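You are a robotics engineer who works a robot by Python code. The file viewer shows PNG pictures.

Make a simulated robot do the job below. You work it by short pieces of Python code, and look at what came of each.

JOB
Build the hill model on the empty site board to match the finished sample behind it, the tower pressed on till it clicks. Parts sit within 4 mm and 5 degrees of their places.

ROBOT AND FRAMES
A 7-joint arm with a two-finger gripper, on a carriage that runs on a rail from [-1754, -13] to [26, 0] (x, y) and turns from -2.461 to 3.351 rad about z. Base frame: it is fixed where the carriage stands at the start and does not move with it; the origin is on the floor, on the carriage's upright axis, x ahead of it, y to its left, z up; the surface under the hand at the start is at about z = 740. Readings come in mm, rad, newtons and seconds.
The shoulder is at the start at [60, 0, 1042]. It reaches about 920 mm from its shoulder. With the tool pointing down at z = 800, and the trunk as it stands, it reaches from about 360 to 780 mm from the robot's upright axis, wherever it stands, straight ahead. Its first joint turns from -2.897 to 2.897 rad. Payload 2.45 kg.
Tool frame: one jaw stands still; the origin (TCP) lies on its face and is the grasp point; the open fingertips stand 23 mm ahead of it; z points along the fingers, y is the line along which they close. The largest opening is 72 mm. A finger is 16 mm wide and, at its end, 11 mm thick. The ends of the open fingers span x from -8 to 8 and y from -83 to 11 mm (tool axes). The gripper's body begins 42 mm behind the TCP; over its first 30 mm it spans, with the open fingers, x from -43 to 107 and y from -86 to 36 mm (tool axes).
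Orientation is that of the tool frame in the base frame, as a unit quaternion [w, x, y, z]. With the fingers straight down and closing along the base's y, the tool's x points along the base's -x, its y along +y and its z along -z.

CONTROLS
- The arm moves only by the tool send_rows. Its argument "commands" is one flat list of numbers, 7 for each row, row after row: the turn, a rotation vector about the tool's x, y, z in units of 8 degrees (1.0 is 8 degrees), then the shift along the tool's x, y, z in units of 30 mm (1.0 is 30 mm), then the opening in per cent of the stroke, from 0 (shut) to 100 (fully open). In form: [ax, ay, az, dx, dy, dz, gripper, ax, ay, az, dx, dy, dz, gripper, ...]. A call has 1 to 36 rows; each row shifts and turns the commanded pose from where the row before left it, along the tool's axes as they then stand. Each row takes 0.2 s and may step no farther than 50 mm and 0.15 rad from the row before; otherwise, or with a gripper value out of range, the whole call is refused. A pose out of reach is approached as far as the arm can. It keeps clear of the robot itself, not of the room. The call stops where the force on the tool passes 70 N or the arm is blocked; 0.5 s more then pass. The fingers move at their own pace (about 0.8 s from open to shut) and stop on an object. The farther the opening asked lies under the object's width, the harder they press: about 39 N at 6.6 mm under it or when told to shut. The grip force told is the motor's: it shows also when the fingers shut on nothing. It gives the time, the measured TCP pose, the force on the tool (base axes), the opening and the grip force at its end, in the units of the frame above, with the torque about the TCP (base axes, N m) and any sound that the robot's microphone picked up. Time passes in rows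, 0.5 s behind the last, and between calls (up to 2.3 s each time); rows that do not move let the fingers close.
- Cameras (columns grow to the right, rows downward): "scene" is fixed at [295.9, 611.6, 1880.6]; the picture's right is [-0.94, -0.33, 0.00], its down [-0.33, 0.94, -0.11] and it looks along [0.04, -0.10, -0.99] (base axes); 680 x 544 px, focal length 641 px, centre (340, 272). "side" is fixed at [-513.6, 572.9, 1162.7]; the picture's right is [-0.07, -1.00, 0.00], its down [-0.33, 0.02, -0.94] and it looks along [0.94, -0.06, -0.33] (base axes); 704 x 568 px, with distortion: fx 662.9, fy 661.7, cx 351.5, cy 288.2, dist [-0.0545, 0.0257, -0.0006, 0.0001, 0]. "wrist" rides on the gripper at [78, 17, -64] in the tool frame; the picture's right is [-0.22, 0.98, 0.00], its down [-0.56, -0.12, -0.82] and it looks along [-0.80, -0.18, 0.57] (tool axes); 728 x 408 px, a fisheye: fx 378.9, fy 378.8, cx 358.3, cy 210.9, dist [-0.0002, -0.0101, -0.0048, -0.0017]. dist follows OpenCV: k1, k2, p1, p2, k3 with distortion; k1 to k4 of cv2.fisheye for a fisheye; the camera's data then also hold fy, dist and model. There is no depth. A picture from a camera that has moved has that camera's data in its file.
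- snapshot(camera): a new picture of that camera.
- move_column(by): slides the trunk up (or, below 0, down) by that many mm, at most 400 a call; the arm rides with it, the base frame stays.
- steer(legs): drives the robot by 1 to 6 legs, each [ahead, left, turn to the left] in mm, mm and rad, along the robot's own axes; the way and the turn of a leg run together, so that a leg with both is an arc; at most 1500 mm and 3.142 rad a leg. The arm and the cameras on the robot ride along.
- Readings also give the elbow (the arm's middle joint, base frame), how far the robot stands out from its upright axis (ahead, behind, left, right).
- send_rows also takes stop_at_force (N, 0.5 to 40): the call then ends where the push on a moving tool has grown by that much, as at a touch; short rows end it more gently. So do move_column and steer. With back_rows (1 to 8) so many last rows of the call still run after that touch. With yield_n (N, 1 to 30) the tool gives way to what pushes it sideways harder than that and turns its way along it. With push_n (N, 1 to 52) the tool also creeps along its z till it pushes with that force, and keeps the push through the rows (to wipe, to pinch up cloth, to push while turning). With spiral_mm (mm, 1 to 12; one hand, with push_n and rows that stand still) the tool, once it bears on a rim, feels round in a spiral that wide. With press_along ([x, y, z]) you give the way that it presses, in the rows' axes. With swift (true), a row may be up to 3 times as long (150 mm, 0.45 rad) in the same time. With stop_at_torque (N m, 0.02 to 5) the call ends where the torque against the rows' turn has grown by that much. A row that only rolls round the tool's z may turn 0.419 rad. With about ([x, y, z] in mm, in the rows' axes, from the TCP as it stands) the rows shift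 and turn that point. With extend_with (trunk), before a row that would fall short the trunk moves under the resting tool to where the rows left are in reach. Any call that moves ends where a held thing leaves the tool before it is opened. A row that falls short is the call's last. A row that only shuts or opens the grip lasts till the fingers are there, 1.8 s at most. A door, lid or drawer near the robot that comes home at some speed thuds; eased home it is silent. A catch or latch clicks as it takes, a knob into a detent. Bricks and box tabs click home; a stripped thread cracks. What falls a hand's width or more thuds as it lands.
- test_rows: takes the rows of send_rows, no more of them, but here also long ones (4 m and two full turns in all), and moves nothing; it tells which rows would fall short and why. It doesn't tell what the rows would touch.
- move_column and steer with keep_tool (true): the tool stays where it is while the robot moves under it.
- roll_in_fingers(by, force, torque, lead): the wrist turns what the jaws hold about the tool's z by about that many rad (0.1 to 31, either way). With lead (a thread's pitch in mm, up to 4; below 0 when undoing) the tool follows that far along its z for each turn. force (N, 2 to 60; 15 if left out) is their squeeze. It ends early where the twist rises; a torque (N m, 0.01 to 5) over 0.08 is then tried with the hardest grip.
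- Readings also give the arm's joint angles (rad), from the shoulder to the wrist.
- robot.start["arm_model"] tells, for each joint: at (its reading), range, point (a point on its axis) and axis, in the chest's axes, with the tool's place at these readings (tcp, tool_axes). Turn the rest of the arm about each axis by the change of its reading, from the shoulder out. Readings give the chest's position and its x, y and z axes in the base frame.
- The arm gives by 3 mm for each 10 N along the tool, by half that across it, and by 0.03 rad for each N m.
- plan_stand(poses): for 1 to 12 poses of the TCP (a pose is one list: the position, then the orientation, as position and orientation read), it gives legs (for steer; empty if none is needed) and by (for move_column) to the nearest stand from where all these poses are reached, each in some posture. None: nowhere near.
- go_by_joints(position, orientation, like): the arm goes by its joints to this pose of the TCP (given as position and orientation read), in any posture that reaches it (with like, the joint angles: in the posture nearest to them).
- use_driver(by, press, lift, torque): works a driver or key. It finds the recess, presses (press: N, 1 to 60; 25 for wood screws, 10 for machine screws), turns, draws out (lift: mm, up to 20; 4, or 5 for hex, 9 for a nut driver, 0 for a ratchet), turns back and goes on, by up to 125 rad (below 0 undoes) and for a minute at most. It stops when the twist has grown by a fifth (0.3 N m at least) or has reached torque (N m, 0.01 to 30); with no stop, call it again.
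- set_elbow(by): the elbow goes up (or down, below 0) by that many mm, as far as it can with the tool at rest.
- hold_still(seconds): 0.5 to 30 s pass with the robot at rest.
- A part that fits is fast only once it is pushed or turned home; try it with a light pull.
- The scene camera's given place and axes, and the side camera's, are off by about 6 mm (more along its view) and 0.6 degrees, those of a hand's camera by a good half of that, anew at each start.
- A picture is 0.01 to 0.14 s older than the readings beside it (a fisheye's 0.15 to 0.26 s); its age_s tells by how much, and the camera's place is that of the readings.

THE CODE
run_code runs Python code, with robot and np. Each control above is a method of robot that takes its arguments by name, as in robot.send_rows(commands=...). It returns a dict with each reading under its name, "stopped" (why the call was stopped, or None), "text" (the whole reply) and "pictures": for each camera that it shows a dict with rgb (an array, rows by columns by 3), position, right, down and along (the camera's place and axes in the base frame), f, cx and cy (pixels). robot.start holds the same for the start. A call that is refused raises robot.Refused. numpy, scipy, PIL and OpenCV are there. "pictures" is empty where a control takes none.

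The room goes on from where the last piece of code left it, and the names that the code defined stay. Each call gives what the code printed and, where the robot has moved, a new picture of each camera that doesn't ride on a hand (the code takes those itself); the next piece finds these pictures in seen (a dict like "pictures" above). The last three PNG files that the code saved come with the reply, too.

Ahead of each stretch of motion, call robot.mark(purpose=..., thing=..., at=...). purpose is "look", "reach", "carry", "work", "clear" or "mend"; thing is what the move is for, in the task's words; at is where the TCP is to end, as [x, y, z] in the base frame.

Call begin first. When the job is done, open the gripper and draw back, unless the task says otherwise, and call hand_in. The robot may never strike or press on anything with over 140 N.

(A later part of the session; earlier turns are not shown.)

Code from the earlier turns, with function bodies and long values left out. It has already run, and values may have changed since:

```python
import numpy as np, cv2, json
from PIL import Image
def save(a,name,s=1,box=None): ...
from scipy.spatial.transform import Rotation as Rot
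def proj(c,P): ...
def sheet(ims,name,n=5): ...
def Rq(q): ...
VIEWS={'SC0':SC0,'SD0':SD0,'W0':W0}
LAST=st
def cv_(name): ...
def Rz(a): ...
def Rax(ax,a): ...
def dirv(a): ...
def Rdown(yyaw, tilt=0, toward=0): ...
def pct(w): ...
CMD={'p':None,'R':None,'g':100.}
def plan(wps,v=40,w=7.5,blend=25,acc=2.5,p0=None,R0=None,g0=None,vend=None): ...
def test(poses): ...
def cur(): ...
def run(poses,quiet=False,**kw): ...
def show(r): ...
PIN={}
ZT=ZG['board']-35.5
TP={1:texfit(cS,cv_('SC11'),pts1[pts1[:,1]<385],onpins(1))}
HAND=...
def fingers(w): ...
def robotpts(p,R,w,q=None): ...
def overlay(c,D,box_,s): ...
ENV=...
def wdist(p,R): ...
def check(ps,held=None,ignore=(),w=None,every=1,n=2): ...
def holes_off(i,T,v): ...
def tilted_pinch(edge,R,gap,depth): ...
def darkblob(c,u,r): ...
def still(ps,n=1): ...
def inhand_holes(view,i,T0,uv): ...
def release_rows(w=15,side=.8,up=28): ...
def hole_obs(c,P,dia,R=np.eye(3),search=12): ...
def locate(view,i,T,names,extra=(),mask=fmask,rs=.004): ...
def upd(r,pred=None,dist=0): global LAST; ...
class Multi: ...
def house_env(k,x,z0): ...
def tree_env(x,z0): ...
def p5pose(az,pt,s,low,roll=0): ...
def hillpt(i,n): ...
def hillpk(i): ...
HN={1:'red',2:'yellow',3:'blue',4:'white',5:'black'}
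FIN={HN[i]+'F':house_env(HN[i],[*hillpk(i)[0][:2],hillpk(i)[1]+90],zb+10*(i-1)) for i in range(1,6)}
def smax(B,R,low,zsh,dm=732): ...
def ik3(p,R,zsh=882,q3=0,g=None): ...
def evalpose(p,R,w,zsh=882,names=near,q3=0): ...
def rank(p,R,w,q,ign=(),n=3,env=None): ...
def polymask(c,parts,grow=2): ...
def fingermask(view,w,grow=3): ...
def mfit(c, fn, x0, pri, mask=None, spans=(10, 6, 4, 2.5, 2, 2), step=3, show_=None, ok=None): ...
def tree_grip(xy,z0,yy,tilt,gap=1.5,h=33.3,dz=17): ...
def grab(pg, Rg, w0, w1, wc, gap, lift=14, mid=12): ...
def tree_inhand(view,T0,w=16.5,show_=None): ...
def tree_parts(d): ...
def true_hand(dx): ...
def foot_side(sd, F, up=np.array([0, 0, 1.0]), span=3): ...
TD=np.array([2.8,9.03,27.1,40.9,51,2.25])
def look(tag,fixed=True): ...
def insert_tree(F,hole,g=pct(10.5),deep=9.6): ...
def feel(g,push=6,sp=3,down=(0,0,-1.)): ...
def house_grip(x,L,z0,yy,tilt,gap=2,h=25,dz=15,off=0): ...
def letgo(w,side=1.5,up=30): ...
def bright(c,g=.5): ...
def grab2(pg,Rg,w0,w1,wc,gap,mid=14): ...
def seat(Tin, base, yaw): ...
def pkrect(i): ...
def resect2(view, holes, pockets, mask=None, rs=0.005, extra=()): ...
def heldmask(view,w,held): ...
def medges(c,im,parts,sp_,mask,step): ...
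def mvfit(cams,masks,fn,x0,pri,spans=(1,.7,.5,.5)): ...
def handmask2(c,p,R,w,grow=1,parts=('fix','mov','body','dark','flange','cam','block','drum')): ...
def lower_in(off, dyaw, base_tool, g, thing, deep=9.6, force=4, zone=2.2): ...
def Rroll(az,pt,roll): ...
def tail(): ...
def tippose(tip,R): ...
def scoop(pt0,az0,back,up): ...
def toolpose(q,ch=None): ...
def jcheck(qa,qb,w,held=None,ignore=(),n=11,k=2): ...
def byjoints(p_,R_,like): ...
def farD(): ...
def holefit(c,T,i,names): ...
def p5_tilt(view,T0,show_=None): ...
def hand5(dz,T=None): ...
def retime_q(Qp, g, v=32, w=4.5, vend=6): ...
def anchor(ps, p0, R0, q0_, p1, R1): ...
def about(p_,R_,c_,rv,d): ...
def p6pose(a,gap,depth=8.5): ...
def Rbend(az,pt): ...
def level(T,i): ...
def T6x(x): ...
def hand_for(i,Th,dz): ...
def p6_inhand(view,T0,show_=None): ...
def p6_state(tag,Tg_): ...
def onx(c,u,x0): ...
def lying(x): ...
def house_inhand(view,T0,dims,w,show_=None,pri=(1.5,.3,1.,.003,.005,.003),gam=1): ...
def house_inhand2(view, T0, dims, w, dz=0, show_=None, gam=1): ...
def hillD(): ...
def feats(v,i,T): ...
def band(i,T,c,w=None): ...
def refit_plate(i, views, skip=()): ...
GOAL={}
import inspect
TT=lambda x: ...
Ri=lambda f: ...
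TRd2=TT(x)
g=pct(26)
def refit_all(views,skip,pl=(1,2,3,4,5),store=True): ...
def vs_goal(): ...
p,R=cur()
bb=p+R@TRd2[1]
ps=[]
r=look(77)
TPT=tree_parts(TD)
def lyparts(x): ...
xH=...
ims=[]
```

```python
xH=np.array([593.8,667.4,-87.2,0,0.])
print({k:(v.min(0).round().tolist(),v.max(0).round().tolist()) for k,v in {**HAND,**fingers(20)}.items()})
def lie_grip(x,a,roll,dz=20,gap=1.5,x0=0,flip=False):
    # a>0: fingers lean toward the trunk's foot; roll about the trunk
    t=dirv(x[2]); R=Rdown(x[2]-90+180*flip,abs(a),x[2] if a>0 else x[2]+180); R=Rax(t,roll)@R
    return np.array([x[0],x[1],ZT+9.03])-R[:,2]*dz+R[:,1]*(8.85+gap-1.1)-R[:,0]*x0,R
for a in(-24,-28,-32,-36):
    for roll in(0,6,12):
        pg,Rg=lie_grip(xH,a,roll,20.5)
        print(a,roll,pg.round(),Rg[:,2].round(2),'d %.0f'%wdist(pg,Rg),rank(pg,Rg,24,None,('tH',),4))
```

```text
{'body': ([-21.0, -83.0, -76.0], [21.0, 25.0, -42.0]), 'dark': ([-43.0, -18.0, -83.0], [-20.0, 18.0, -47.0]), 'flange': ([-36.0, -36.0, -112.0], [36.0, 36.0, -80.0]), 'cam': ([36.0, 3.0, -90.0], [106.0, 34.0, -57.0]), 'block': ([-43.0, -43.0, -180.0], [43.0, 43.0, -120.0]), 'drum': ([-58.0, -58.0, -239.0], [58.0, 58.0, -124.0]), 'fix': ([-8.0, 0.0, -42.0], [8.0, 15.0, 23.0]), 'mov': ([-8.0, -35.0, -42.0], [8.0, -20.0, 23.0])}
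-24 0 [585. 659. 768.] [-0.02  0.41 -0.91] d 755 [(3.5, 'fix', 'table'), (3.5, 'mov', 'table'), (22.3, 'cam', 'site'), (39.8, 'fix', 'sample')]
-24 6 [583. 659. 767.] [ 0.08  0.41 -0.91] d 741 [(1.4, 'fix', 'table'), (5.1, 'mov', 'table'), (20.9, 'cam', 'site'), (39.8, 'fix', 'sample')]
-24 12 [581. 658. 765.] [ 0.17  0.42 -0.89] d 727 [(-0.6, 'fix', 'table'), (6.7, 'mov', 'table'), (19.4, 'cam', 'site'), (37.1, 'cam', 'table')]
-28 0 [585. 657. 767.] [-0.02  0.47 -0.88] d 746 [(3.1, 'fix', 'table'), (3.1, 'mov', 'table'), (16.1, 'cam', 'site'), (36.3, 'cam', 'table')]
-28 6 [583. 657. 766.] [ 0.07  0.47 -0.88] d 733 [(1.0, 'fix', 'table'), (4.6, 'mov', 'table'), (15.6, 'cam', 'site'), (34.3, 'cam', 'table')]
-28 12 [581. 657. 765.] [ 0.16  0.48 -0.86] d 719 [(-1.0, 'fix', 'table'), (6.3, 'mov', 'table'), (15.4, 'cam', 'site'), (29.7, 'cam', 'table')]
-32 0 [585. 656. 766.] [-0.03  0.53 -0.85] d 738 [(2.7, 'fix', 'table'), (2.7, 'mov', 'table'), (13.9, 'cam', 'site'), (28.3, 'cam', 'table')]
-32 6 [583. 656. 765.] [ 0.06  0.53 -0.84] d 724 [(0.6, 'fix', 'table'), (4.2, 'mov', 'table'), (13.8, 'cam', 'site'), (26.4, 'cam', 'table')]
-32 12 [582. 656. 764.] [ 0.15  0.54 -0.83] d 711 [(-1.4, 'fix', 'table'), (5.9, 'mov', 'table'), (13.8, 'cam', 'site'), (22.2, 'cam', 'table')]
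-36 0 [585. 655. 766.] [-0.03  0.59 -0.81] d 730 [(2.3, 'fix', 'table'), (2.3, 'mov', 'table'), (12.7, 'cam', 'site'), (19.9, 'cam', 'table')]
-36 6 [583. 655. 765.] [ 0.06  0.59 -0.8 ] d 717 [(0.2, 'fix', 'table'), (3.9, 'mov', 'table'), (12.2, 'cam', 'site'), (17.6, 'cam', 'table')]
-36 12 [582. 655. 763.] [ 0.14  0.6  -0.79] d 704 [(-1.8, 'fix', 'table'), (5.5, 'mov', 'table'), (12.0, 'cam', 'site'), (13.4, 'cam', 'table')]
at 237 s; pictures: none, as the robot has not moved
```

```python
def tree_T(x,pc,R): Rr,f=lying(x); return (R.T@Rr,(f-pc)@R)
for (X,Y,az) in((620,385,-87),(620,370,-87),(620,360,-87),(618,370,-82)):
  for a2 in(45,50,55):
    xs=np.array([X,Y,az,0,0.]); p2,R2=lie_grip(xs,a2,0,19.5); qq,e=ik3(p2,R2,884,-.6)
    p1_,R1_=lie_grip(xs,-37,2,20.5)
    print(X,Y,az,a2,p2.round(),'d %.0f'%wdist(p2,R2),qq.round(2),rank(p2,R2,24,qq,('tH',),4)[2:],rank(p1_,R1_,24,None,('tH',),4)[2:])
a2=50; xs=np.array([620,365,-87,0,0.]); p2,R2=lie_grip(xs,a2,0,19.5,gap=.3); Tt=tree_T(xs,p2,R2); print(Tt)
for h in((1,'t2'),(1,'t3'),(1,'t4'),(3,'t1'),(3,'t2'),(4,'t')):
  for yy in (120,150,180):
    R=Rdown(yy,90-a2,yy-90); p=hillpt(*h)-[0,0,10]-R@Tt[1]; qq,e=ik3(p,R,884,-.6); print(h,yy,p.round(),(R@Tt[0])[:,2].round(2),qq.round(2),'%.4f'%e,rank(p,R,24,qq,('tH',),3))
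```

```text
620 385 -87 45 [610. 398. 763.] d 724 [ 0.02  1.36 -0.6   0.55 -0.82  2.15 -1.78] [(14.8, 'body', 'site'), (19.9, 'fore', 'pinL')] [(20.6, 'body', 'site'), (26.7, 'fix', 'site')]
620 385 -87 50 [610. 399. 762.] d 731 [ 0.04  1.43 -0.6   0.4  -1.01  2.36 -1.93] [(3.3, 'fore', 'pinL'), (14.4, 'body', 'site')] [(20.6, 'body', 'site'), (26.7, 'fix', 'site')]
620 385 -87 55 [610. 400. 760.] d 738 [ 0.11  1.57 -0.6   0.08 -1.42  2.78 -2.29] [(-0.8, 'fore', 'blueF'), (-0.0, 'fore', 'h5')] [(20.6, 'body', 'site'), (26.7, 'fix', 'site')]
620 370 -87 45 [610. 383. 763.] d 714 [ 0.    1.31 -0.6   0.69 -0.76  2.02 -1.71] [(14.6, 'body', 'site'), (19.6, 'flange', 'h3')] [(21.6, 'body', 'site'), (26.5, 'fix', 'site')]
620 370 -87 50 [610. 384. 762.] d 721 [ 0.01  1.36 -0.6   0.59 -0.9   2.16 -1.79] [(10.3, 'fore', 'pinL'), (14.2, 'body', 'site')] [(21.6, 'body', 'site'), (26.5, 'fix', 'site')]
620 370 -87 55 [610. 385. 760.] d 728 [ 0.03  1.42 -0.6   0.47 -1.07  2.33 -1.91] [(0.5, 'mov', 'table'), (5.1, 'fore', 'h6')] [(21.6, 'body', 'site'), (26.5, 'fix', 'site')]
620 360 -87 45 [610. 373. 763.] d 708 [-0.    1.28 -0.6   0.76 -0.73  1.95 -1.68] [(14.6, 'body', 'site'), (19.5, 'flange', 'h3')] [(26.1, 'body', 'site'), (26.5, 'fix', 'site')]
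620 360 -87 50 [610. 374. 762.] d 715 [ 0.    1.33 -0.6   0.68 -0.85  2.07 -1.74] [(11.9, 'fore', 'pinL'), (14.2, 'body', 'site')] [(26.1, 'body', 'site'), (26.5, 'fix', 'site')]
620 360 -87 55 [610. 375. 760.] d 722 [ 0.01  1.38 -0.6   0.59 -1.    2.21 -1.82] [(0.5, 'mov', 'table'), (7.2, 'fore', 'h6')] [(26.1, 'body', 'site'), (26.5, 'fix', 'site')]
618 370 -82 45 [607. 382. 763.] d 702 [-0.04  1.26 -0.6   0.81 -0.71  1.85 -1.67] [(8.0, 'body', 'site'), (10.7, 'dark', 'site')] [(23.9, 'body', 'site'), (25.6, 'fix', 'site')]
618 370 -82 50 [607. 384. 762.] d 709 [-0.04  1.3  -0.6   0.75 -0.82  1.95 -1.71] [(6.9, 'body', 'site'), (9.1, 'flange', 'h3')] [(23.9, 'body', 'site'), (25.6, 'fix', 'site')]
618 370 -82 55 [607. 385. 760.] d 715 [-0.03  1.35 -0.6   0.68 -0.94  2.06 -1.76] [(3.6, 'fore', 'pinL'), (5.5, 'body', 'site')] [(23.9, 'body', 'site'), (25.6, 'fix', 'site')]
(array([[-0.  , -0.77, -0.64],
       [-1.  ,  0.  ,  0.  ],
       [-0.  ,  0.64, -0.77]]), array([21.85, -8.05, 45.55]))
(1, 't2') 120 [423. 346. 824.] [-0. -0.  1.] [-0.36  0.45 -0.6   2.34  2.75  0.33 -2.64] 0.0000 [(6.2, 'fix', 'h2'), (9.6, 'fix', 'h3'), (16.2, 'fix', 'h1')]
(1, 't2') 150 [424. 339. 824.] [-0.  0.  1.] [-0.17  0.46 -0.6   2.33  1.81  0.69 -2.5 ] 0.0000 [(8.1, 'fix', 'h2'), (14.2, 'fix', 'h3'), (16.2, 'fix', 'h1')]
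(1, 't2') 180 [430. 333. 824.] [-0. -0.  1.] [-0.02  0.54 -0.6   2.18  1.2   1.08 -2.68] 0.0000 [(13.3, 'mov', 'h2'), (13.8, 'fix', 'h2'), (16.2, 'fix', 'h1')]
(1, 't3') 120 [379. 350. 824.] [-0. -0.  1.] [-0.47  0.41 -0.6   2.43  0.07 -0.34  0.45] 0.0100 [(8.3, 'fix', 'h2'), (16.1, 'fix', 'h1'), (16.4, 'fix', 'redF')]
(1, 't3') 150 [380. 342. 824.] [-0.  0.  1.] [-0.27  0.4  -0.6   2.43  1.98  0.65 -2.6 ] 0.0000 [(14.6, 'fix', 'h2'), (16.1, 'fix', 'h1'), (16.2, 'mov', 'h1')]
(1, 't3') 180 [386. 337. 824.] [-0. -0.  1.] [-0.1   0.47 -0.6   2.3   1.29  1.01 -2.72] 0.0000 [(12.2, 'mov', 'h2'), (16.1, 'fix', 'h1'), (16.1, 'mov', 'h1')]
(1, 't4') 120 [318. 427. 824.] [-0. -0.  1.] [-0.74  0.46 -0.6   2.33 -2.52  0.24  2.99] 0.0000 [(0.4, 'mov', 'redF'), (12.5, 'mov', 'h2'), (16.1, 'fix', 'h1')]
(1, 't4') 150 [319. 420. 824.] [-0.  0.  1.] [-0.56  0.42 -0.6   2.39  2.28  0.5  -2.56] 0.0000 [(4.9, 'mov', 'redF'), (6.1, 'mov', 'h2'), (16.1, 'fix', 'h1')]
(1, 't4') 180 [324. 414. 824.] [-0. -0.  1.] [-0.37  0.47 -0.6   2.31  1.52  0.87 -2.6 ] 0.0000 [(6.1, 'mov', 'h2'), (11.6, 'mov', 'redF'), (16.1, 'fix', 'h1')]
(3, 't1') 120 [422. 383. 844.] [-0. -0.  1.] [-0.43  0.44 -0.6   2.24  2.82  0.18 -2.58] 0.0000 [(3.2, 'fix', 'blueF'), (7.2, 'fix', 'h4'), (16.2, 'fix', 'h3')]
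(3, 't1') 150 [424. 375. 844.] [-0.  0.  1.] [-0.25  0.44 -0.6   2.25  1.75  0.6  -2.3 ] 0.0000 [(5.7, 'fix', 'blueF'), (13.5, 'fix', 'h4'), (16.2, 'fix', 'h3')]
(3, 't1') 180 [429. 370. 844.] [-0. -0.  1.] [-0.1   0.52 -0.6   2.11  1.17  1.04 -2.53] 0.0001 [(6.4, 'fix', 'blueF'), (12.0, 'mov', 'h4'), (16.2, 'fix', 'h3')]
(3, 't2') 120 [452. 381. 844.] [-0. -0.  1.] [-0.36  0.48 -0.6   2.18  2.48  0.19 -2.28] 0.0000 [(6.1, 'fix', 'h4'), (8.5, 'mov', 'p1t1'), (9.1, 'fix', 'h5')]
(3, 't2') 150 [454. 373. 844.] [-0.  0.  1.] [-0.19  0.48 -0.6   2.17  1.64  0.64 -2.24] 0.0000 [(6.2, 'mov', 'p1t1'), (7.6, 'fix', 'h4'), (14.6, 'fix', 'h5')]
(3, 't2') 180 [459. 368. 844.] [-0. -0.  1.] [-0.05  0.56 -0.6   2.02  1.12  1.09 -2.51] 0.0001 [(13.2, 'mov', 'h4'), (13.4, 'fix', 'h4'), (14.4, 'mov', 'p1t1')]
(4, 't') 120 [490. 401. 854.] [-0. -0.  1.] [-0.31  0.53 -0.6   2.03  1.83  0.16 -1.63] 0.0000 [(5.2, 'fix', 'h6'), (6.2, 'fix', 'h5'), (16.2, 'fix', 'h4')]
(4, 't') 150 [492. 394. 854.] [-0.  0.  1.] [-0.16  0.54 -0.6   2.02  1.48  0.66 -2.06] 0.0000 [(6.2, 'fix', 'h5'), (9.0, 'fix', 'h6'), (16.2, 'fix', 'h4')]
(4, 't') 180 [497. 388. 854.] [-0. -0.  1.] [-0.02  0.63 -0.6   1.86  1.05  1.15 -2.41] 0.0000 [(11.0, 'fix', 'h5'), (14.6, 'mov', 'h5'), (15.9, 'fix', 'h6')]
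at 237 s; pictures: none, as the robot has not moved
```

```python
pg,Rg=lie_grip(xH,-37,2,20.5,gap=2); print(pg,wdist(pg,Rg))
p,R=cur(); rel,p1=letgo(40)
Ri=lambda f:Rot.from_rotvec(f*Rot.from_matrix(Rg@R.T).as_rotvec()).as_matrix()@R
wps=[(p1+[0,2,42],R,pct(40),22),(np.array([420,515,888.]),Ri(.35),pct(32),45),(pg+[-12,-8,85],Ri(.95),pct(27),45),(pg+[0,0,22],Rg,pct(27),24)]
ps=plan(wps,p0=p1,R0=R,g0=pct(40),blend=[22,60,35])
check(rel+ps,ignore=('redF',),n=3); print(test(rel+ps))
```

```text
[584.1  654.57 765.1 ] 723.139231105389
0 [338. 400. 818.] d 453 [-0.81  0.72 -1.09  2.04  0.6   0.99 -0.69  0.  ] [(7.3, 'mov', 'h2'), (7.5, 'fix', 'h2'), (8.5, 'fix', 'h1')]
1 [338. 401. 818.] d 453 [-0.81  0.72 -1.09  2.04  0.6   0.99 -0.69  0.  ] [(7.8, 'fix', 'h2'), (7.9, 'mov', 'h2'), (8.5, 'fix', 'h1')]
2 [338. 402. 832.] d 457 [-0.83  0.7  -1.12  2.03  0.56  1.02 -0.67  0.  ] [(15.7, 'mov', 'h2'), (15.8, 'fix', 'h2'), (22.7, 'fix', 'h1')]
3 [339. 405. 851.] d 466 [-0.85  0.68 -1.15  2.    0.5   1.07 -0.65  0.  ] [(32.7, 'fix', 'blueF'), (33.5, 'mov', 'h2'), (33.8, 'fix', 'h2')]
4 [349. 419. 864.] d 482 [-0.83  0.67 -1.13  1.94  0.49  1.09 -0.68  0.  ] [(26.2, 'mov', 'blueF'), (36.7, 'fix', 'blueF'), (37.5, 'mov', 'h3')]
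5 [373. 451. 872.] d 511 [-0.75  0.68 -1.06  1.83  0.51  1.09 -0.76  0.  ] [(15.6, 'mov', 'blueF'), (25.6, 'mov', 'whiteF'), (32.3, 'mov', 'h4')]
6 [398. 485. 880.] d 542 [-0.66  0.71 -0.99  1.71  0.54  1.09 -0.85  0.  ] [(13.1, 'mov', 'whiteF'), (28.5, 'mov', 'h5'), (30.7, 'fix', 'whiteF')]
7 [424. 515. 883.] d 570 [-0.57  0.74 -0.91  1.59  0.58  1.09 -0.96  0.  ] [(26.1, 'mov', 'h6'), (30.5, 'mov', 'h5'), (31.0, 'mov', 'whiteF')]
8 [451. 541. 880.] d 595 [-0.47  0.78 -0.83  1.47  0.62  1.09 -1.07  0.  ] [(37.8, 'mov', 'h6'), (40.5, 'mov', 'h5')]
9 [478. 565. 874.] d 619 [-0.37  0.83 -0.75  1.36  0.67  1.09 -1.2   0.  ] []
10 [505. 588. 867.] d 645 [-0.28  0.89 -0.68  1.22  0.7   1.11 -1.31  0.  ] [(43.5, 'cam', 'h6')]
11 [532. 612. 860.] d 672 [-0.18  0.98 -0.61  1.05  0.72  1.15 -1.41  0.  ] [(28.7, 'cam', 'pinL'), (31.1, 'cam', 'h6'), (40.7, 'cam', 'h5')]
12 [557. 634. 853.] d 701 [-0.09  1.08 -0.56  0.83  0.71  1.21 -1.49  0.  ] [(31.5, 'cam', 'h6'), (36.7, 'cam', 'h5'), (43.6, 'cam', 'h4')]
13 [571. 645. 839.] d 714 [-0.05  1.16 -0.53  0.69  0.71  1.25 -1.52  0.  ] [(39.7, 'cam', 'h5'), (39.9, 'cam', 'h6'), (42.1, 'cam', 'h4')]
14 [577. 650. 821.] d 720 [-0.02  1.21 -0.52  0.61  0.72  1.25 -1.54  0.  ] [(40.0, 'cam', 'site'), (40.3, 'fix', 'tH'), (40.6, 'mov', 'tH')]
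15 [582. 653. 798.] d 723 [-0.    1.26 -0.5   0.57  0.74  1.23 -1.56  0.  ] [(17.2, 'fix', 'tH'), (18.8, 'cam', 'site'), (19.4, 'mov', 'tH')]
16 [584. 655. 787.] d 724 [ 0.01  1.29 -0.49  0.55  0.75  1.23 -1.57  0.  ] [(5.9, 'fix', 'tH'), (11.8, 'mov', 'tH'), (13.0, 'cam', 'site')]
every row is in reach
at 237 s; pictures: scene, side
```

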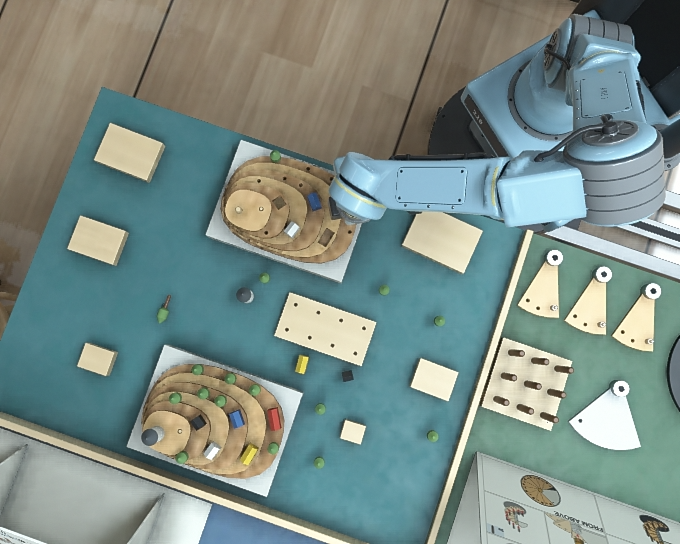

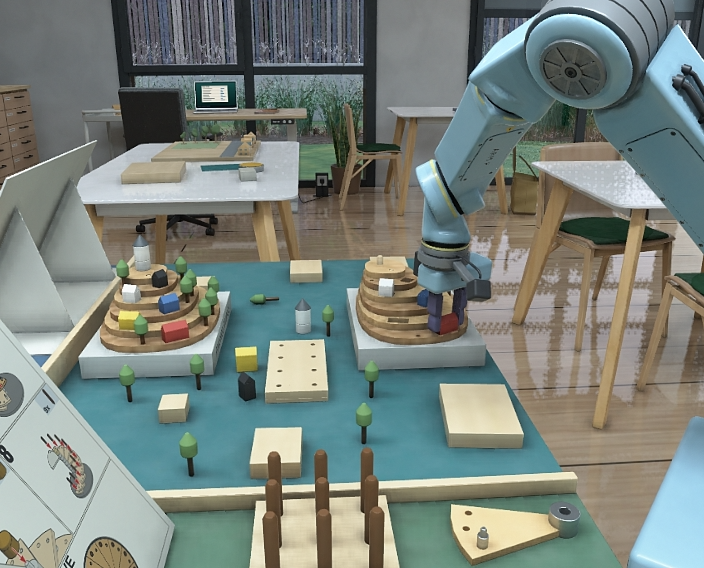

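```python
wps=[(p1+[-2,3,52],R,pct(40),24),(np.array([412,522,896.]),Ri(.35),pct(32),45),(pg+[-12,-6,85],Ri(.95),pct(27),45),(pg+[0,0,20],Rg,pct(27),24)]
ps=plan(wps,p0=p1,R0=R,g0=pct(40),blend=[25,60,35])
robot.mark(purpose='clear',thing='red house',at=p1.tolist()); r=run(rel,quiet=True)
robot.mark(purpose='reach',thing='tree',at=pg.tolist()); r=run(ps)
look(78)
c=cv_('W78'); m=fingermask('W78',27)
xw=mfit(c,lambda x:lyparts(x),xH,np.array([4,4,6,3,1.5]),m,spans=(10,6,4,2,2),show_='b.png')
save(VIEWS['W78']['rgb'],'a.png',1.5)
```

```text
t 241.3 p [584.1 654.5 782.9] z_ax [-0.002, 0.606, -0.795] y_yaw -177.31 F [1.2, 0.4, 0.1] T [0.01, 0.01, 0.0] w 26.8 g 0.1 stop None
   q [0.016, 1.288, -0.445, 0.559, 0.723, 1.197, -1.567] chest z 884.4 {}
   rows 16 err [ 0.   -0.07 -2.2 ] [ 0.26  0.08 -0.11]
  fit [594.24 670.27 -88.92  -0.18   1.  ] n 53 med res 0.21 px
at 242 s; pictures: scene, side, b.png, a.png
```

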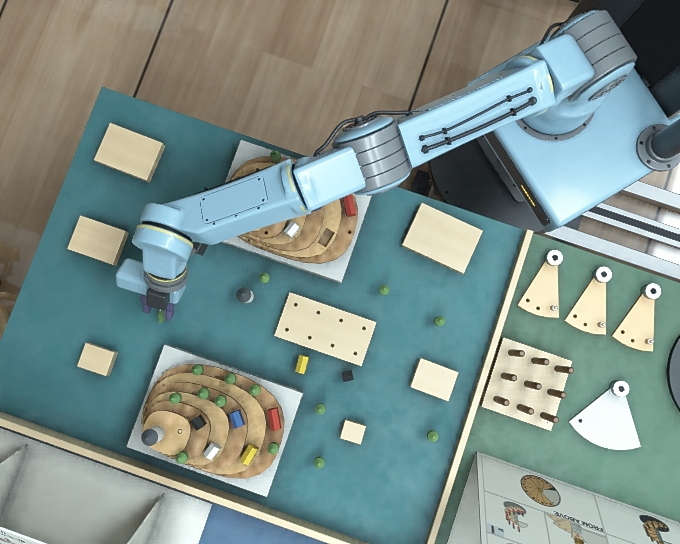

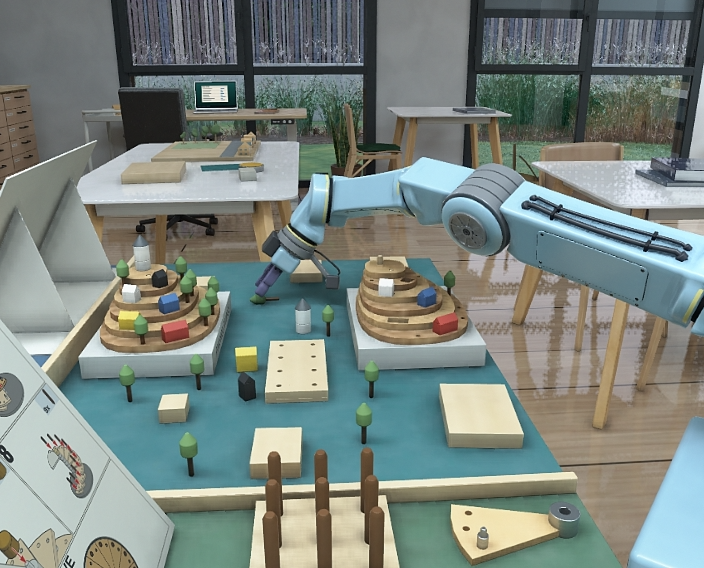

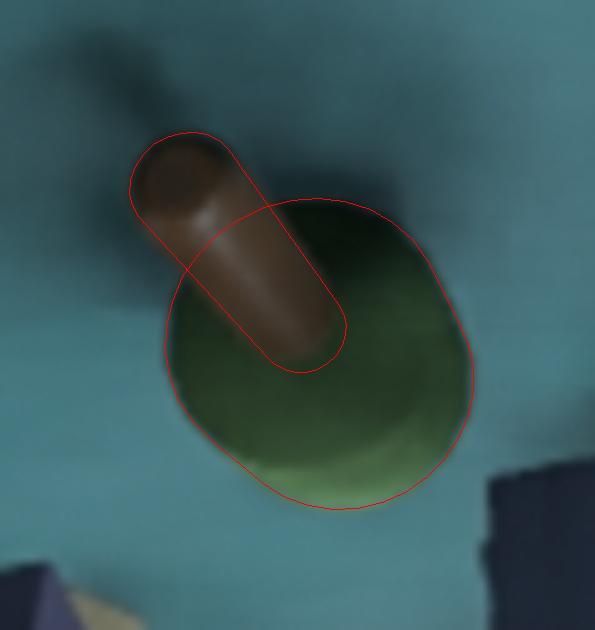

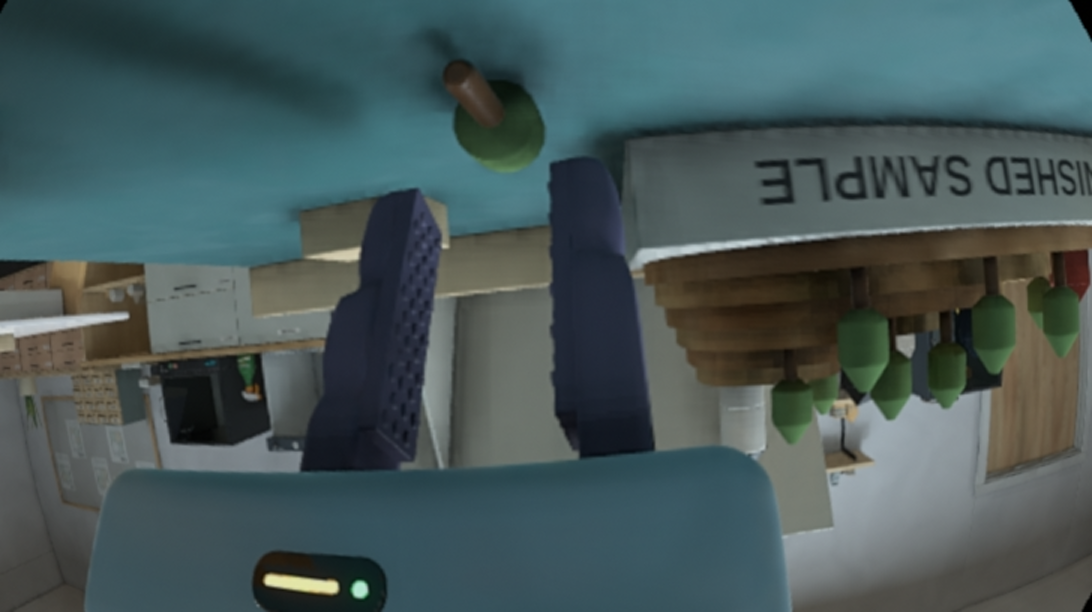

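```python
p,R=cur(); print(p)
c=cv_('SD78'); u=proj(c,[594,660,758])[0].astype(int); D={k:v@R.T+p for k,v in fingers(27).items()}; D.update(dict(enumerate(lyparts(xH))))
bx=np.array([u[0]-30,u[1]-35,u[0]+40,u[1]+20])
sheet([overlay(c,D,bx,10),overlay(c,{},bx,10)],'a.png',2)
```

```text
[584.1  654.55 784.28]
at 242 s; pictures: a.png
```

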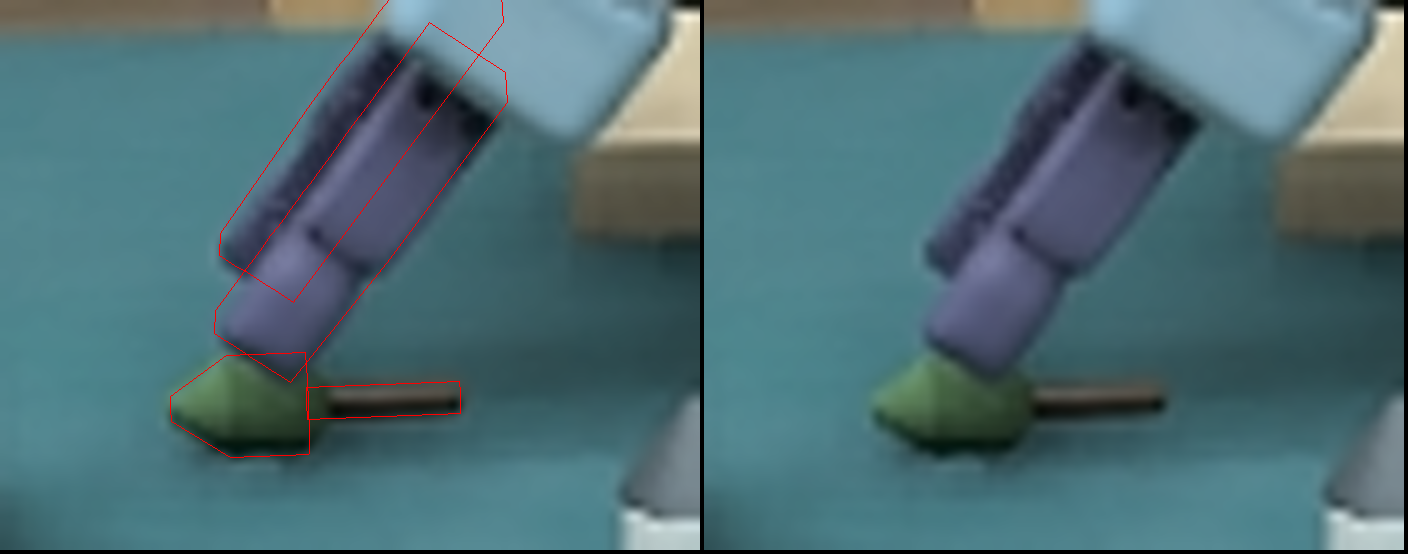

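```python
xH=np.array([594.2,667.6,-88.0,0,0.]); pg,Rg=lie_grip(xH,-37,2,20.5,gap=2); pg[2]+=.7
ps,pc=grab(pg,Rg,27,23,10.5,2,mid=9)
robot.mark(purpose='reach',thing='tree',at=pc.tolist()); r=run(ps)
look(79); p,R=cur()
c=cv_('SD79'); u=proj(c,[594,660,758])[0].astype(int); D={k:v@R.T+p for k,v in fingers(17).items()}; D.update(dict(enumerate(lyparts(xH))))
bx=np.array([u[0]-30,u[1]-35,u[0]+40,u[1]+20])
sheet([overlay(c,D,bx,10),overlay(c,{},bx,10)],'a.png',2); save(bright(VIEWS['W79'],.7)['rgb'],'b.png',4,[220,20,480,200])
```

```text
t 243.6 p [585.3 654.4 765.4] z_ax [0.009, 0.605, -0.796] y_yaw -178.13 F [0.2, 0.0, -1.5] T [0.0, 0.02, 0.01] w 16.2 g 34.2 stop None
   q [0.017, 1.311, -0.436, 0.555, 0.733, 1.162, -1.557] chest z 884.4 {}
   rows 7 err [-0.72 -0.57 -0.46] [ 0.17 -0.07 -0.13]
at 244 s; pictures: scene, side, a.png, b.png
```

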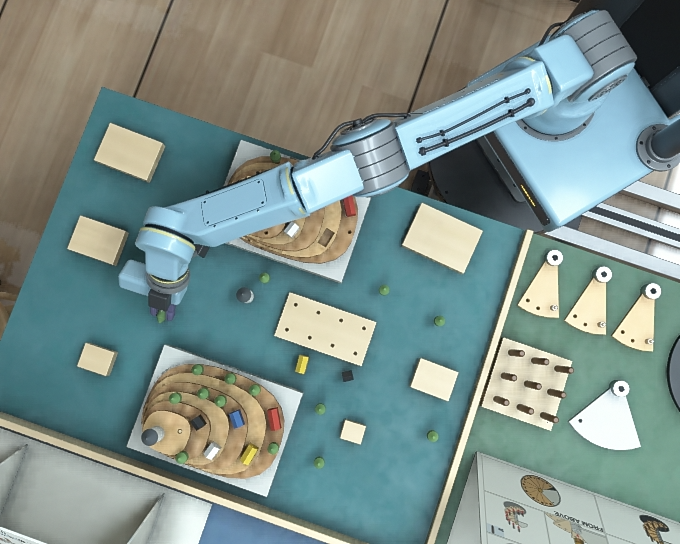

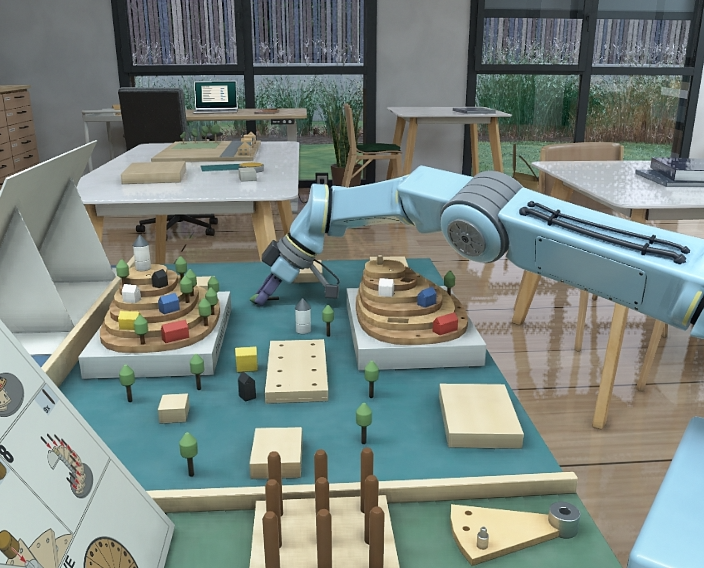

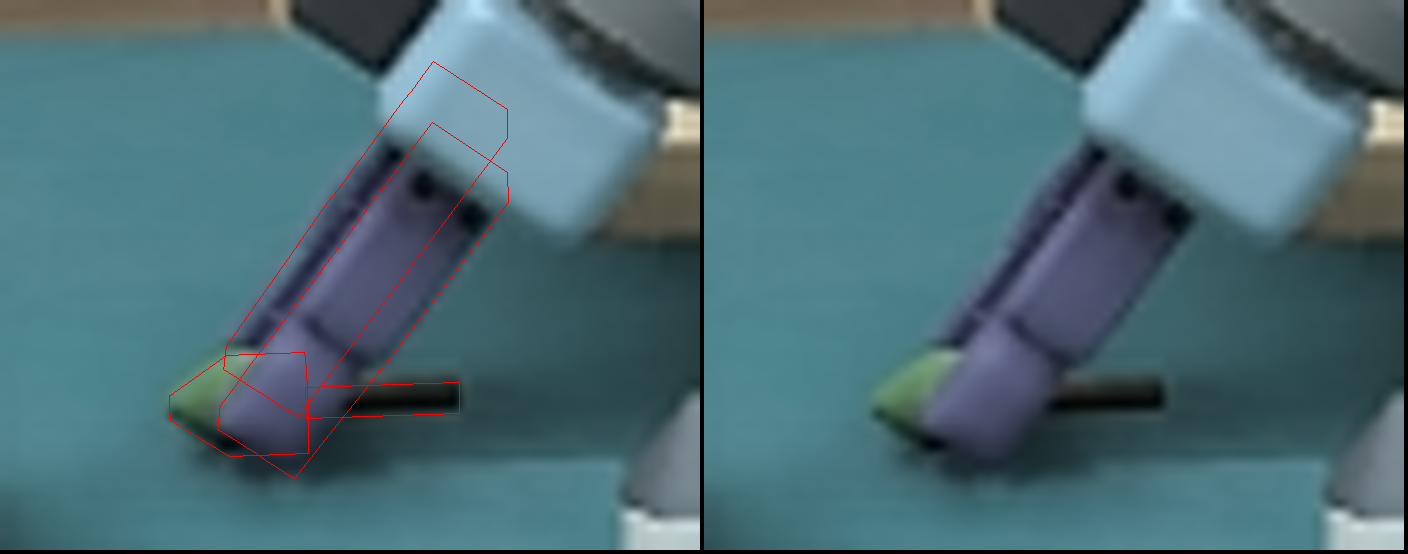

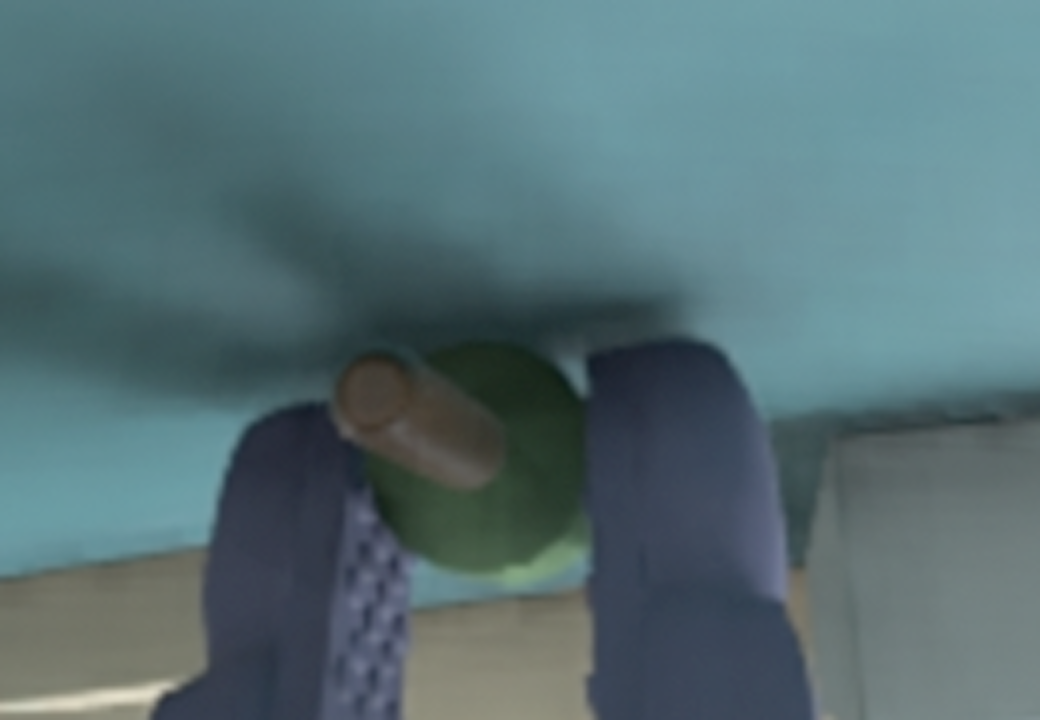

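```python
p,R=cur(); g=pct(10.5); TH1=tree_T(xH,p,R); heldH=np.vstack(TPT)@TH1[0].T+TH1[1]; ENV.pop('tH',None)
xS=np.array([622,372,-88.0,0,0.]); d=np.array([xS[0]-xH[0],xS[1]-xH[1],0]); pe=p+d
wps=[(p+[6,-6,30],R,g,18),(np.array([618,600,806.]),R,g,36),(pe+[4,45,40],R,g,45),(pe+[0,0,14],R,g,22),(pe+[0,0,3],R,g,10)]
ps=plan(wps,blend=[15,30,30,8]); check(ps,held=heldH,w=16.5,n=3); print(test(ps))
```

```text
0 [588. 652. 778.] d 724 [ 0.02  1.29 -0.44  0.55  0.72  1.19 -1.56  0.  ] [(10.8, 'cam', 'site'), (12.2, 'held', 'table'), (14.4, 'fix', 'table')]
1 [592. 647. 792.] d 724 [ 0.03  1.27 -0.45  0.55  0.71  1.22 -1.56  0.  ] [(11.3, 'cam', 'site'), (26.3, 'held', 'table'), (28.4, 'fix', 'table')]
2 [602. 629. 800.] d 720 [ 0.05  1.24 -0.44  0.61  0.71  1.22 -1.61  0.  ] [(18.8, 'cam', 'site'), (34.2, 'held', 'table'), (36.3, 'fix', 'table')]
3 [615. 598. 805.] d 711 [ 0.08  1.18 -0.42  0.73  0.72  1.21 -1.7   0.  ] [(28.6, 'cam', 'site'), (33.3, 'cam', 'h1'), (33.9, 'cam', 'h2')]
4 [618. 558. 806.] d 689 [ 0.1   1.09 -0.39  0.92  0.75  1.16 -1.82  0.  ] [(29.5, 'cam', 'h1'), (30.9, 'cam', 'h2'), (31.2, 'cam', 'site')]
5 [618. 516. 806.] d 665 [ 0.14  1.01 -0.36  1.1   0.78  1.12 -1.94  0.  ] [(30.9, 'cam', 'site'), (32.9, 'cam', 'h1'), (35.3, 'cam', 'h2')]
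6 [618. 473. 806.] d 643 [ 0.19  0.95 -0.34  1.23  0.8   1.11 -2.05  0.  ] [(30.5, 'cam', 'site'), (40.1, 'fix', 'site'), (40.1, 'held', 'table')]
7 [618. 431. 806.] d 623 [ 0.25  0.9  -0.32  1.34  0.81  1.1  -2.15  0.  ] [(31.2, 'cam', 'site'), (39.6, 'fix', 'site'), (40.0, 'held', 'table')]
8 [617. 404. 802.] d 611 [ 0.28  0.87 -0.31  1.4   0.82  1.1  -2.21  0.  ] [(36.5, 'held', 'table'), (38.0, 'cam', 'site'), (38.4, 'fix', 'site')]
9 [616. 385. 795.] d 601 [ 0.31  0.86 -0.3   1.45  0.83  1.09 -2.27  0.  ] [(28.9, 'held', 'table'), (31.0, 'fix', 'table'), (32.0, 'mov', 'table')]
10 [614. 367. 784.] d 592 [ 0.34  0.86 -0.29  1.49  0.85  1.08 -2.32  0.  ] [(18.6, 'held', 'table'), (20.7, 'fix', 'table'), (21.7, 'mov', 'table')]
11 [614. 360. 776.] d 588 [ 0.36  0.87 -0.28  1.51  0.87  1.07 -2.35  0.  ] [(10.1, 'held', 'table'), (12.2, 'fix', 'table'), (13.2, 'mov', 'table')]
12 [614. 359. 769.] d 588 [ 0.36  0.88 -0.28  1.51  0.88  1.06 -2.36  0.  ] [(3.0, 'held', 'table'), (5.1, 'fix', 'table'), (6.1, 'mov', 'table')]
every row is in reach
at 244 s; pictures: scene, side
```

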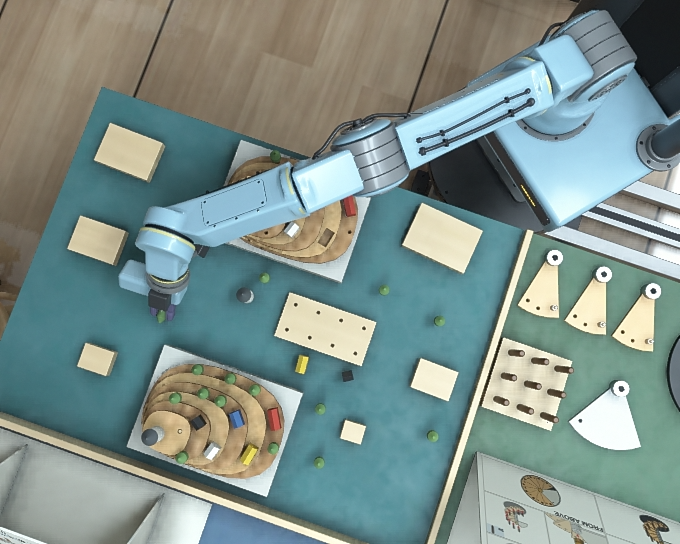

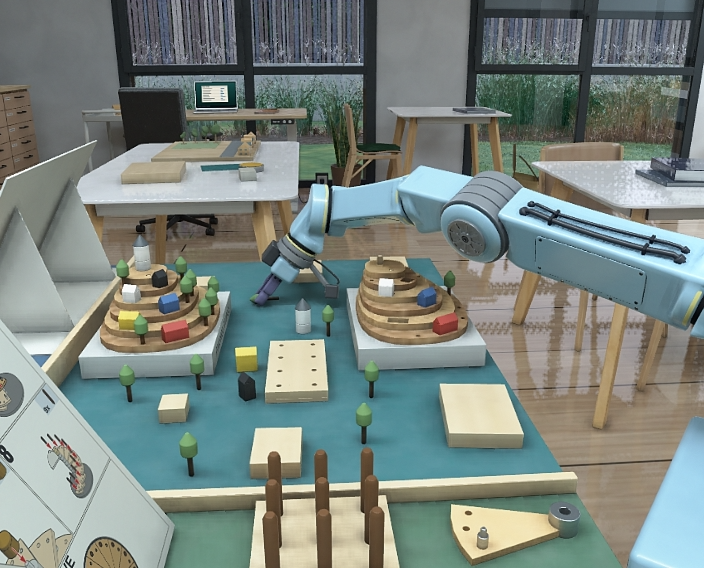

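```python
wps=[(p+[10,-4,30],R,g,18),(np.array([618,600,806.]),R,g,36),(pe+[4,45,40],R,g,45),(pe+[0,0,15],R,g,22),(pe+[0,0,4],R,g,10)]
ps=plan(wps,blend=[15,30,30,8])
robot.mark(purpose='carry',thing='tree',at=pe.tolist()); r=run(ps)
r=run([(pe+[0,0,z],R,g) for z in(2.5,1.2,0,-1,-1.8)],stop_at_force=2.5)
r=look(80); show(r); save(bright(VIEWS['W80'],.7)['rgb'],'b.png',1.6)
```

```text
t 247.1 p [613.3 358.6 769.9] z_ax [0.009, 0.607, -0.794] y_yaw -178.06 F [0.0, -0.3, -1.0] T [-0.02, 0.01, 0.0] w 15.8 g 35.7 stop None
   q [0.335, 0.887, -0.323, 1.506, 0.906, 1.089, -2.389] chest z 884.1 {}
   rows 13 err [-0.31 -0.6   0.18] [ 0.3  -0.08 -0.01]
t 248.7 p [614.9 360.3 764.9] z_ax [0.008, 0.606, -0.796] y_yaw -178.11 F [0.7, 1.0, -0.4] T [0.0, 0.03, 0.02] w 15.8 g 35.5 stop stopped in row 5: the force on the tool changed by as much as was asked; the commanded pose now lies on the row's line, as far along as the tool got
   q [0.318, 0.901, -0.351, 1.503, 0.925, 1.105, -2.405] chest z 883.4 {'stopped in row 5': "the force on the tool changed by as much as was asked; the commanded pose now lies on the row's line, as far along as the tool got"}
   rows 5 err [1.29 1.1  0.98] [ 0.2   0.03 -0.06]
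t 249.2 p [614.9 360.3 764.9] z_ax [0.008, 0.606, -0.796] y_yaw -178.11 F [-0.2, -0.2, 0.2] T [0.02, -0.01, 0.04] w 15.8 g 35.8 stop None
   q [0.318, 0.901, -0.351, 1.503, 0.925, 1.105, -2.405] chest z 883.4 {'mean force': [-0.02, -0.23, -0.04]}
at 249 s; pictures: scene, side, b.png
```

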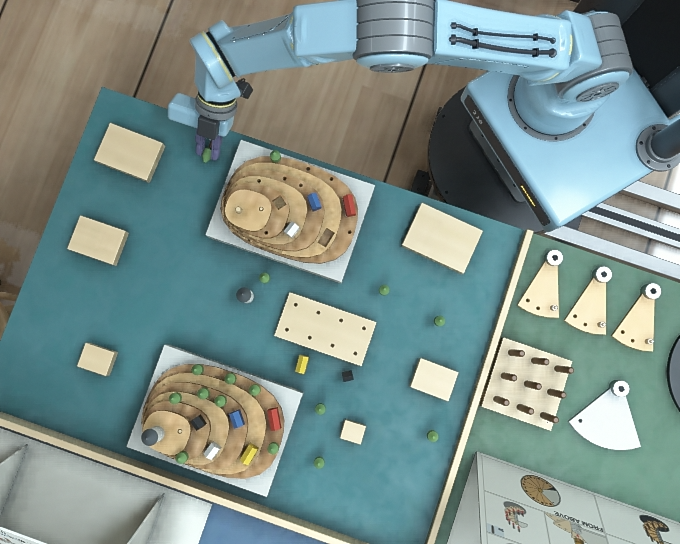

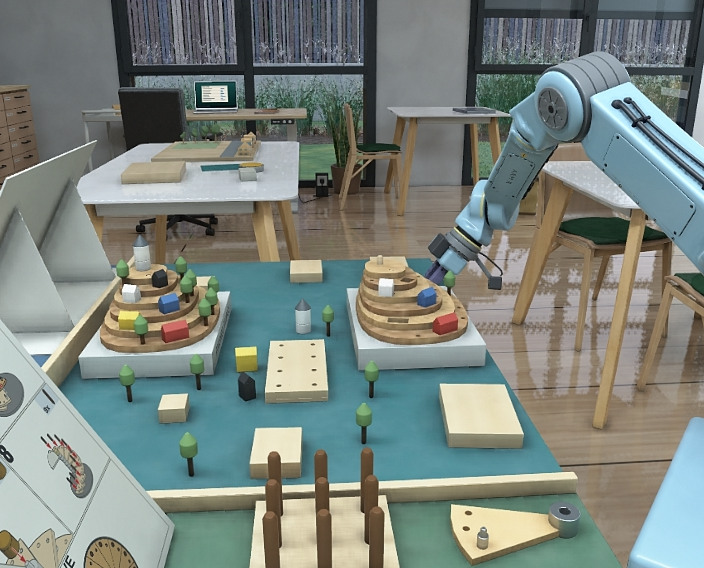

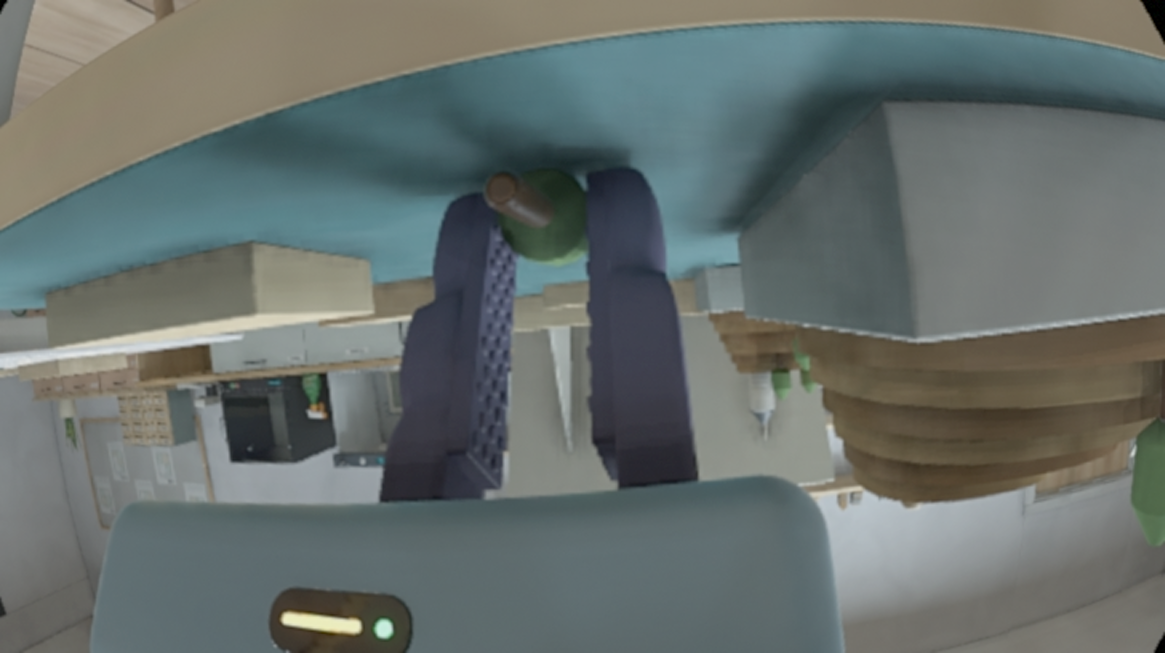

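```python
p,R=cur(); cc=p+R@(TH1[1]+TH1[0]@[0,0,34]); print(cc); xS=np.array([cc[0],cc[1],-88.0,0,0.]); zoff=cc[2]-749.03
rel,p1=letgo(25,side=2.5)
ps=[]; N=13
for i in range(1,N+1):
    f=i/N; s=f*f*(3-2*f)*.45+f*.55; a=-37+82*s; pp,RR=lie_grip(xS,a,2*(1-s),20.5-s,gap=3.5); pp[2]+=zoff+6*min(1,f*4); ps.append((pp,RR,pct(25)))
check(rel+ps,n=4); print(test(rel+ps)); print(max(np.degrees(Rot.from_matrix(a[1]@b[1].T).magnitude()) for a,b in zip(ps,ps[1:])))
```

```text
[623.3  373.14 748.29]
0 [614. 360. 765.] d 588 [ 0.32  0.9  -0.35  1.51  0.92  1.1  -2.4   0.  ] [(1.3, 'fix', 'table'), (2.4, 'mov', 'table'), (22.6, 'body', 'site'), (29.9, 'fix', 'site')]
1 [612. 360. 765.] d 587 [ 0.31  0.89 -0.35  1.51  0.93  1.1  -2.41  0.  ] [(1.2, 'fix', 'table'), (2.5, 'mov', 'table'), (21.0, 'body', 'site'), (28.1, 'fix', 'site')]
2 [612. 362. 767.] d 591 [ 0.27  0.89 -0.4   1.49  0.86  1.09 -2.32  0.  ] [(2.9, 'fix', 'table'), (4.1, 'mov', 'table'), (23.3, 'body', 'site'), (27.7, 'fix', 'site')]
3 [612. 363. 770.] d 597 [ 0.21  0.9  -0.46  1.46  0.78  1.1  -2.23  0.  ] [(5.3, 'fix', 'table'), (6.4, 'mov', 'table'), (27.6, 'body', 'site'), (27.8, 'fix', 'site')]
4 [612. 365. 772.] d 606 [ 0.15  0.91 -0.52  1.42  0.67  1.12 -2.12  0.  ] [(7.8, 'fix', 'table'), (8.8, 'mov', 'table'), (28.0, 'fix', 'site'), (32.9, 'body', 'site')]
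5 [612. 368. 774.] d 616 [ 0.09  0.94 -0.59  1.37  0.56  1.16 -2.01  0.  ] [(9.0, 'fix', 'table'), (9.9, 'mov', 'table'), (28.1, 'fix', 'site'), (37.2, 'body', 'site')]
6 [612. 370. 774.] d 628 [ 0.04  0.98 -0.66  1.31  0.44  1.22 -1.92  0.  ] [(9.9, 'fix', 'table'), (10.7, 'mov', 'table'), (28.1, 'fix', 'site'), (40.9, 'body', 'site')]
7 [612. 373. 774.] d 641 [-0.01  1.02 -0.73  1.24  0.32  1.3  -1.85  0.  ] [(10.9, 'fix', 'table'), (11.6, 'mov', 'table'), (28.0, 'fix', 'site'), (39.5, 'body', 'h2')]
8 [612. 375. 774.] d 655 [-0.05  1.08 -0.78  1.16  0.19  1.4  -1.79  0.  ] [(9.8, 'fix', 'table'), (10.4, 'mov', 'table'), (27.8, 'fix', 'site'), (35.9, 'body', 'h2')]
9 [612. 378. 773.] d 669 [-0.07  1.13 -0.83  1.07  0.07  1.51 -1.76  0.  ] [(8.9, 'fix', 'table'), (9.3, 'mov', 'table'), (27.7, 'fix', 'site'), (32.5, 'body', 'h2')]
10 [612. 380. 772.] d 682 [-0.08  1.19 -0.87  0.98 -0.05  1.64 -1.75  0.  ] [(8.0, 'fix', 'table'), (8.3, 'mov', 'table'), (27.7, 'fix', 'site'), (29.5, 'body', 'h1')]
11 [612. 382. 771.] d 694 [-0.09  1.25 -0.9   0.89 -0.17  1.76 -1.77  0.  ] [(7.3, 'fix', 'table'), (7.5, 'mov', 'table'), (26.3, 'body', 'h1'), (27.5, 'body', 'site')]
12 [612. 384. 770.] d 704 [-0.08  1.3  -0.93  0.79 -0.28  1.89 -1.8   0.  ] [(6.8, 'fix', 'table'), (6.9, 'mov', 'table'), (23.5, 'body', 'site'), (24.1, 'body', 'h1')]
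13 [612. 386. 769.] d 713 [-0.07  1.35 -0.96  0.7  -0.38  2.01 -1.84  0.  ] [(6.4, 'fix', 'table'), (6.5, 'mov', 'table'), (20.4, 'body', 'site'), (23.2, 'body', 'h1')]
14 [612. 387. 768.] d 719 [-0.06  1.39 -0.98  0.62 -0.47  2.12 -1.89  0.  ] [(6.2, 'fix', 'table'), (6.2, 'mov', 'table'), (18.4, 'body', 'site'), (19.2, 'fore', 'pinL')]
every row is in reach
7.72081726195619
at 249 s; pictures: scene, side
```

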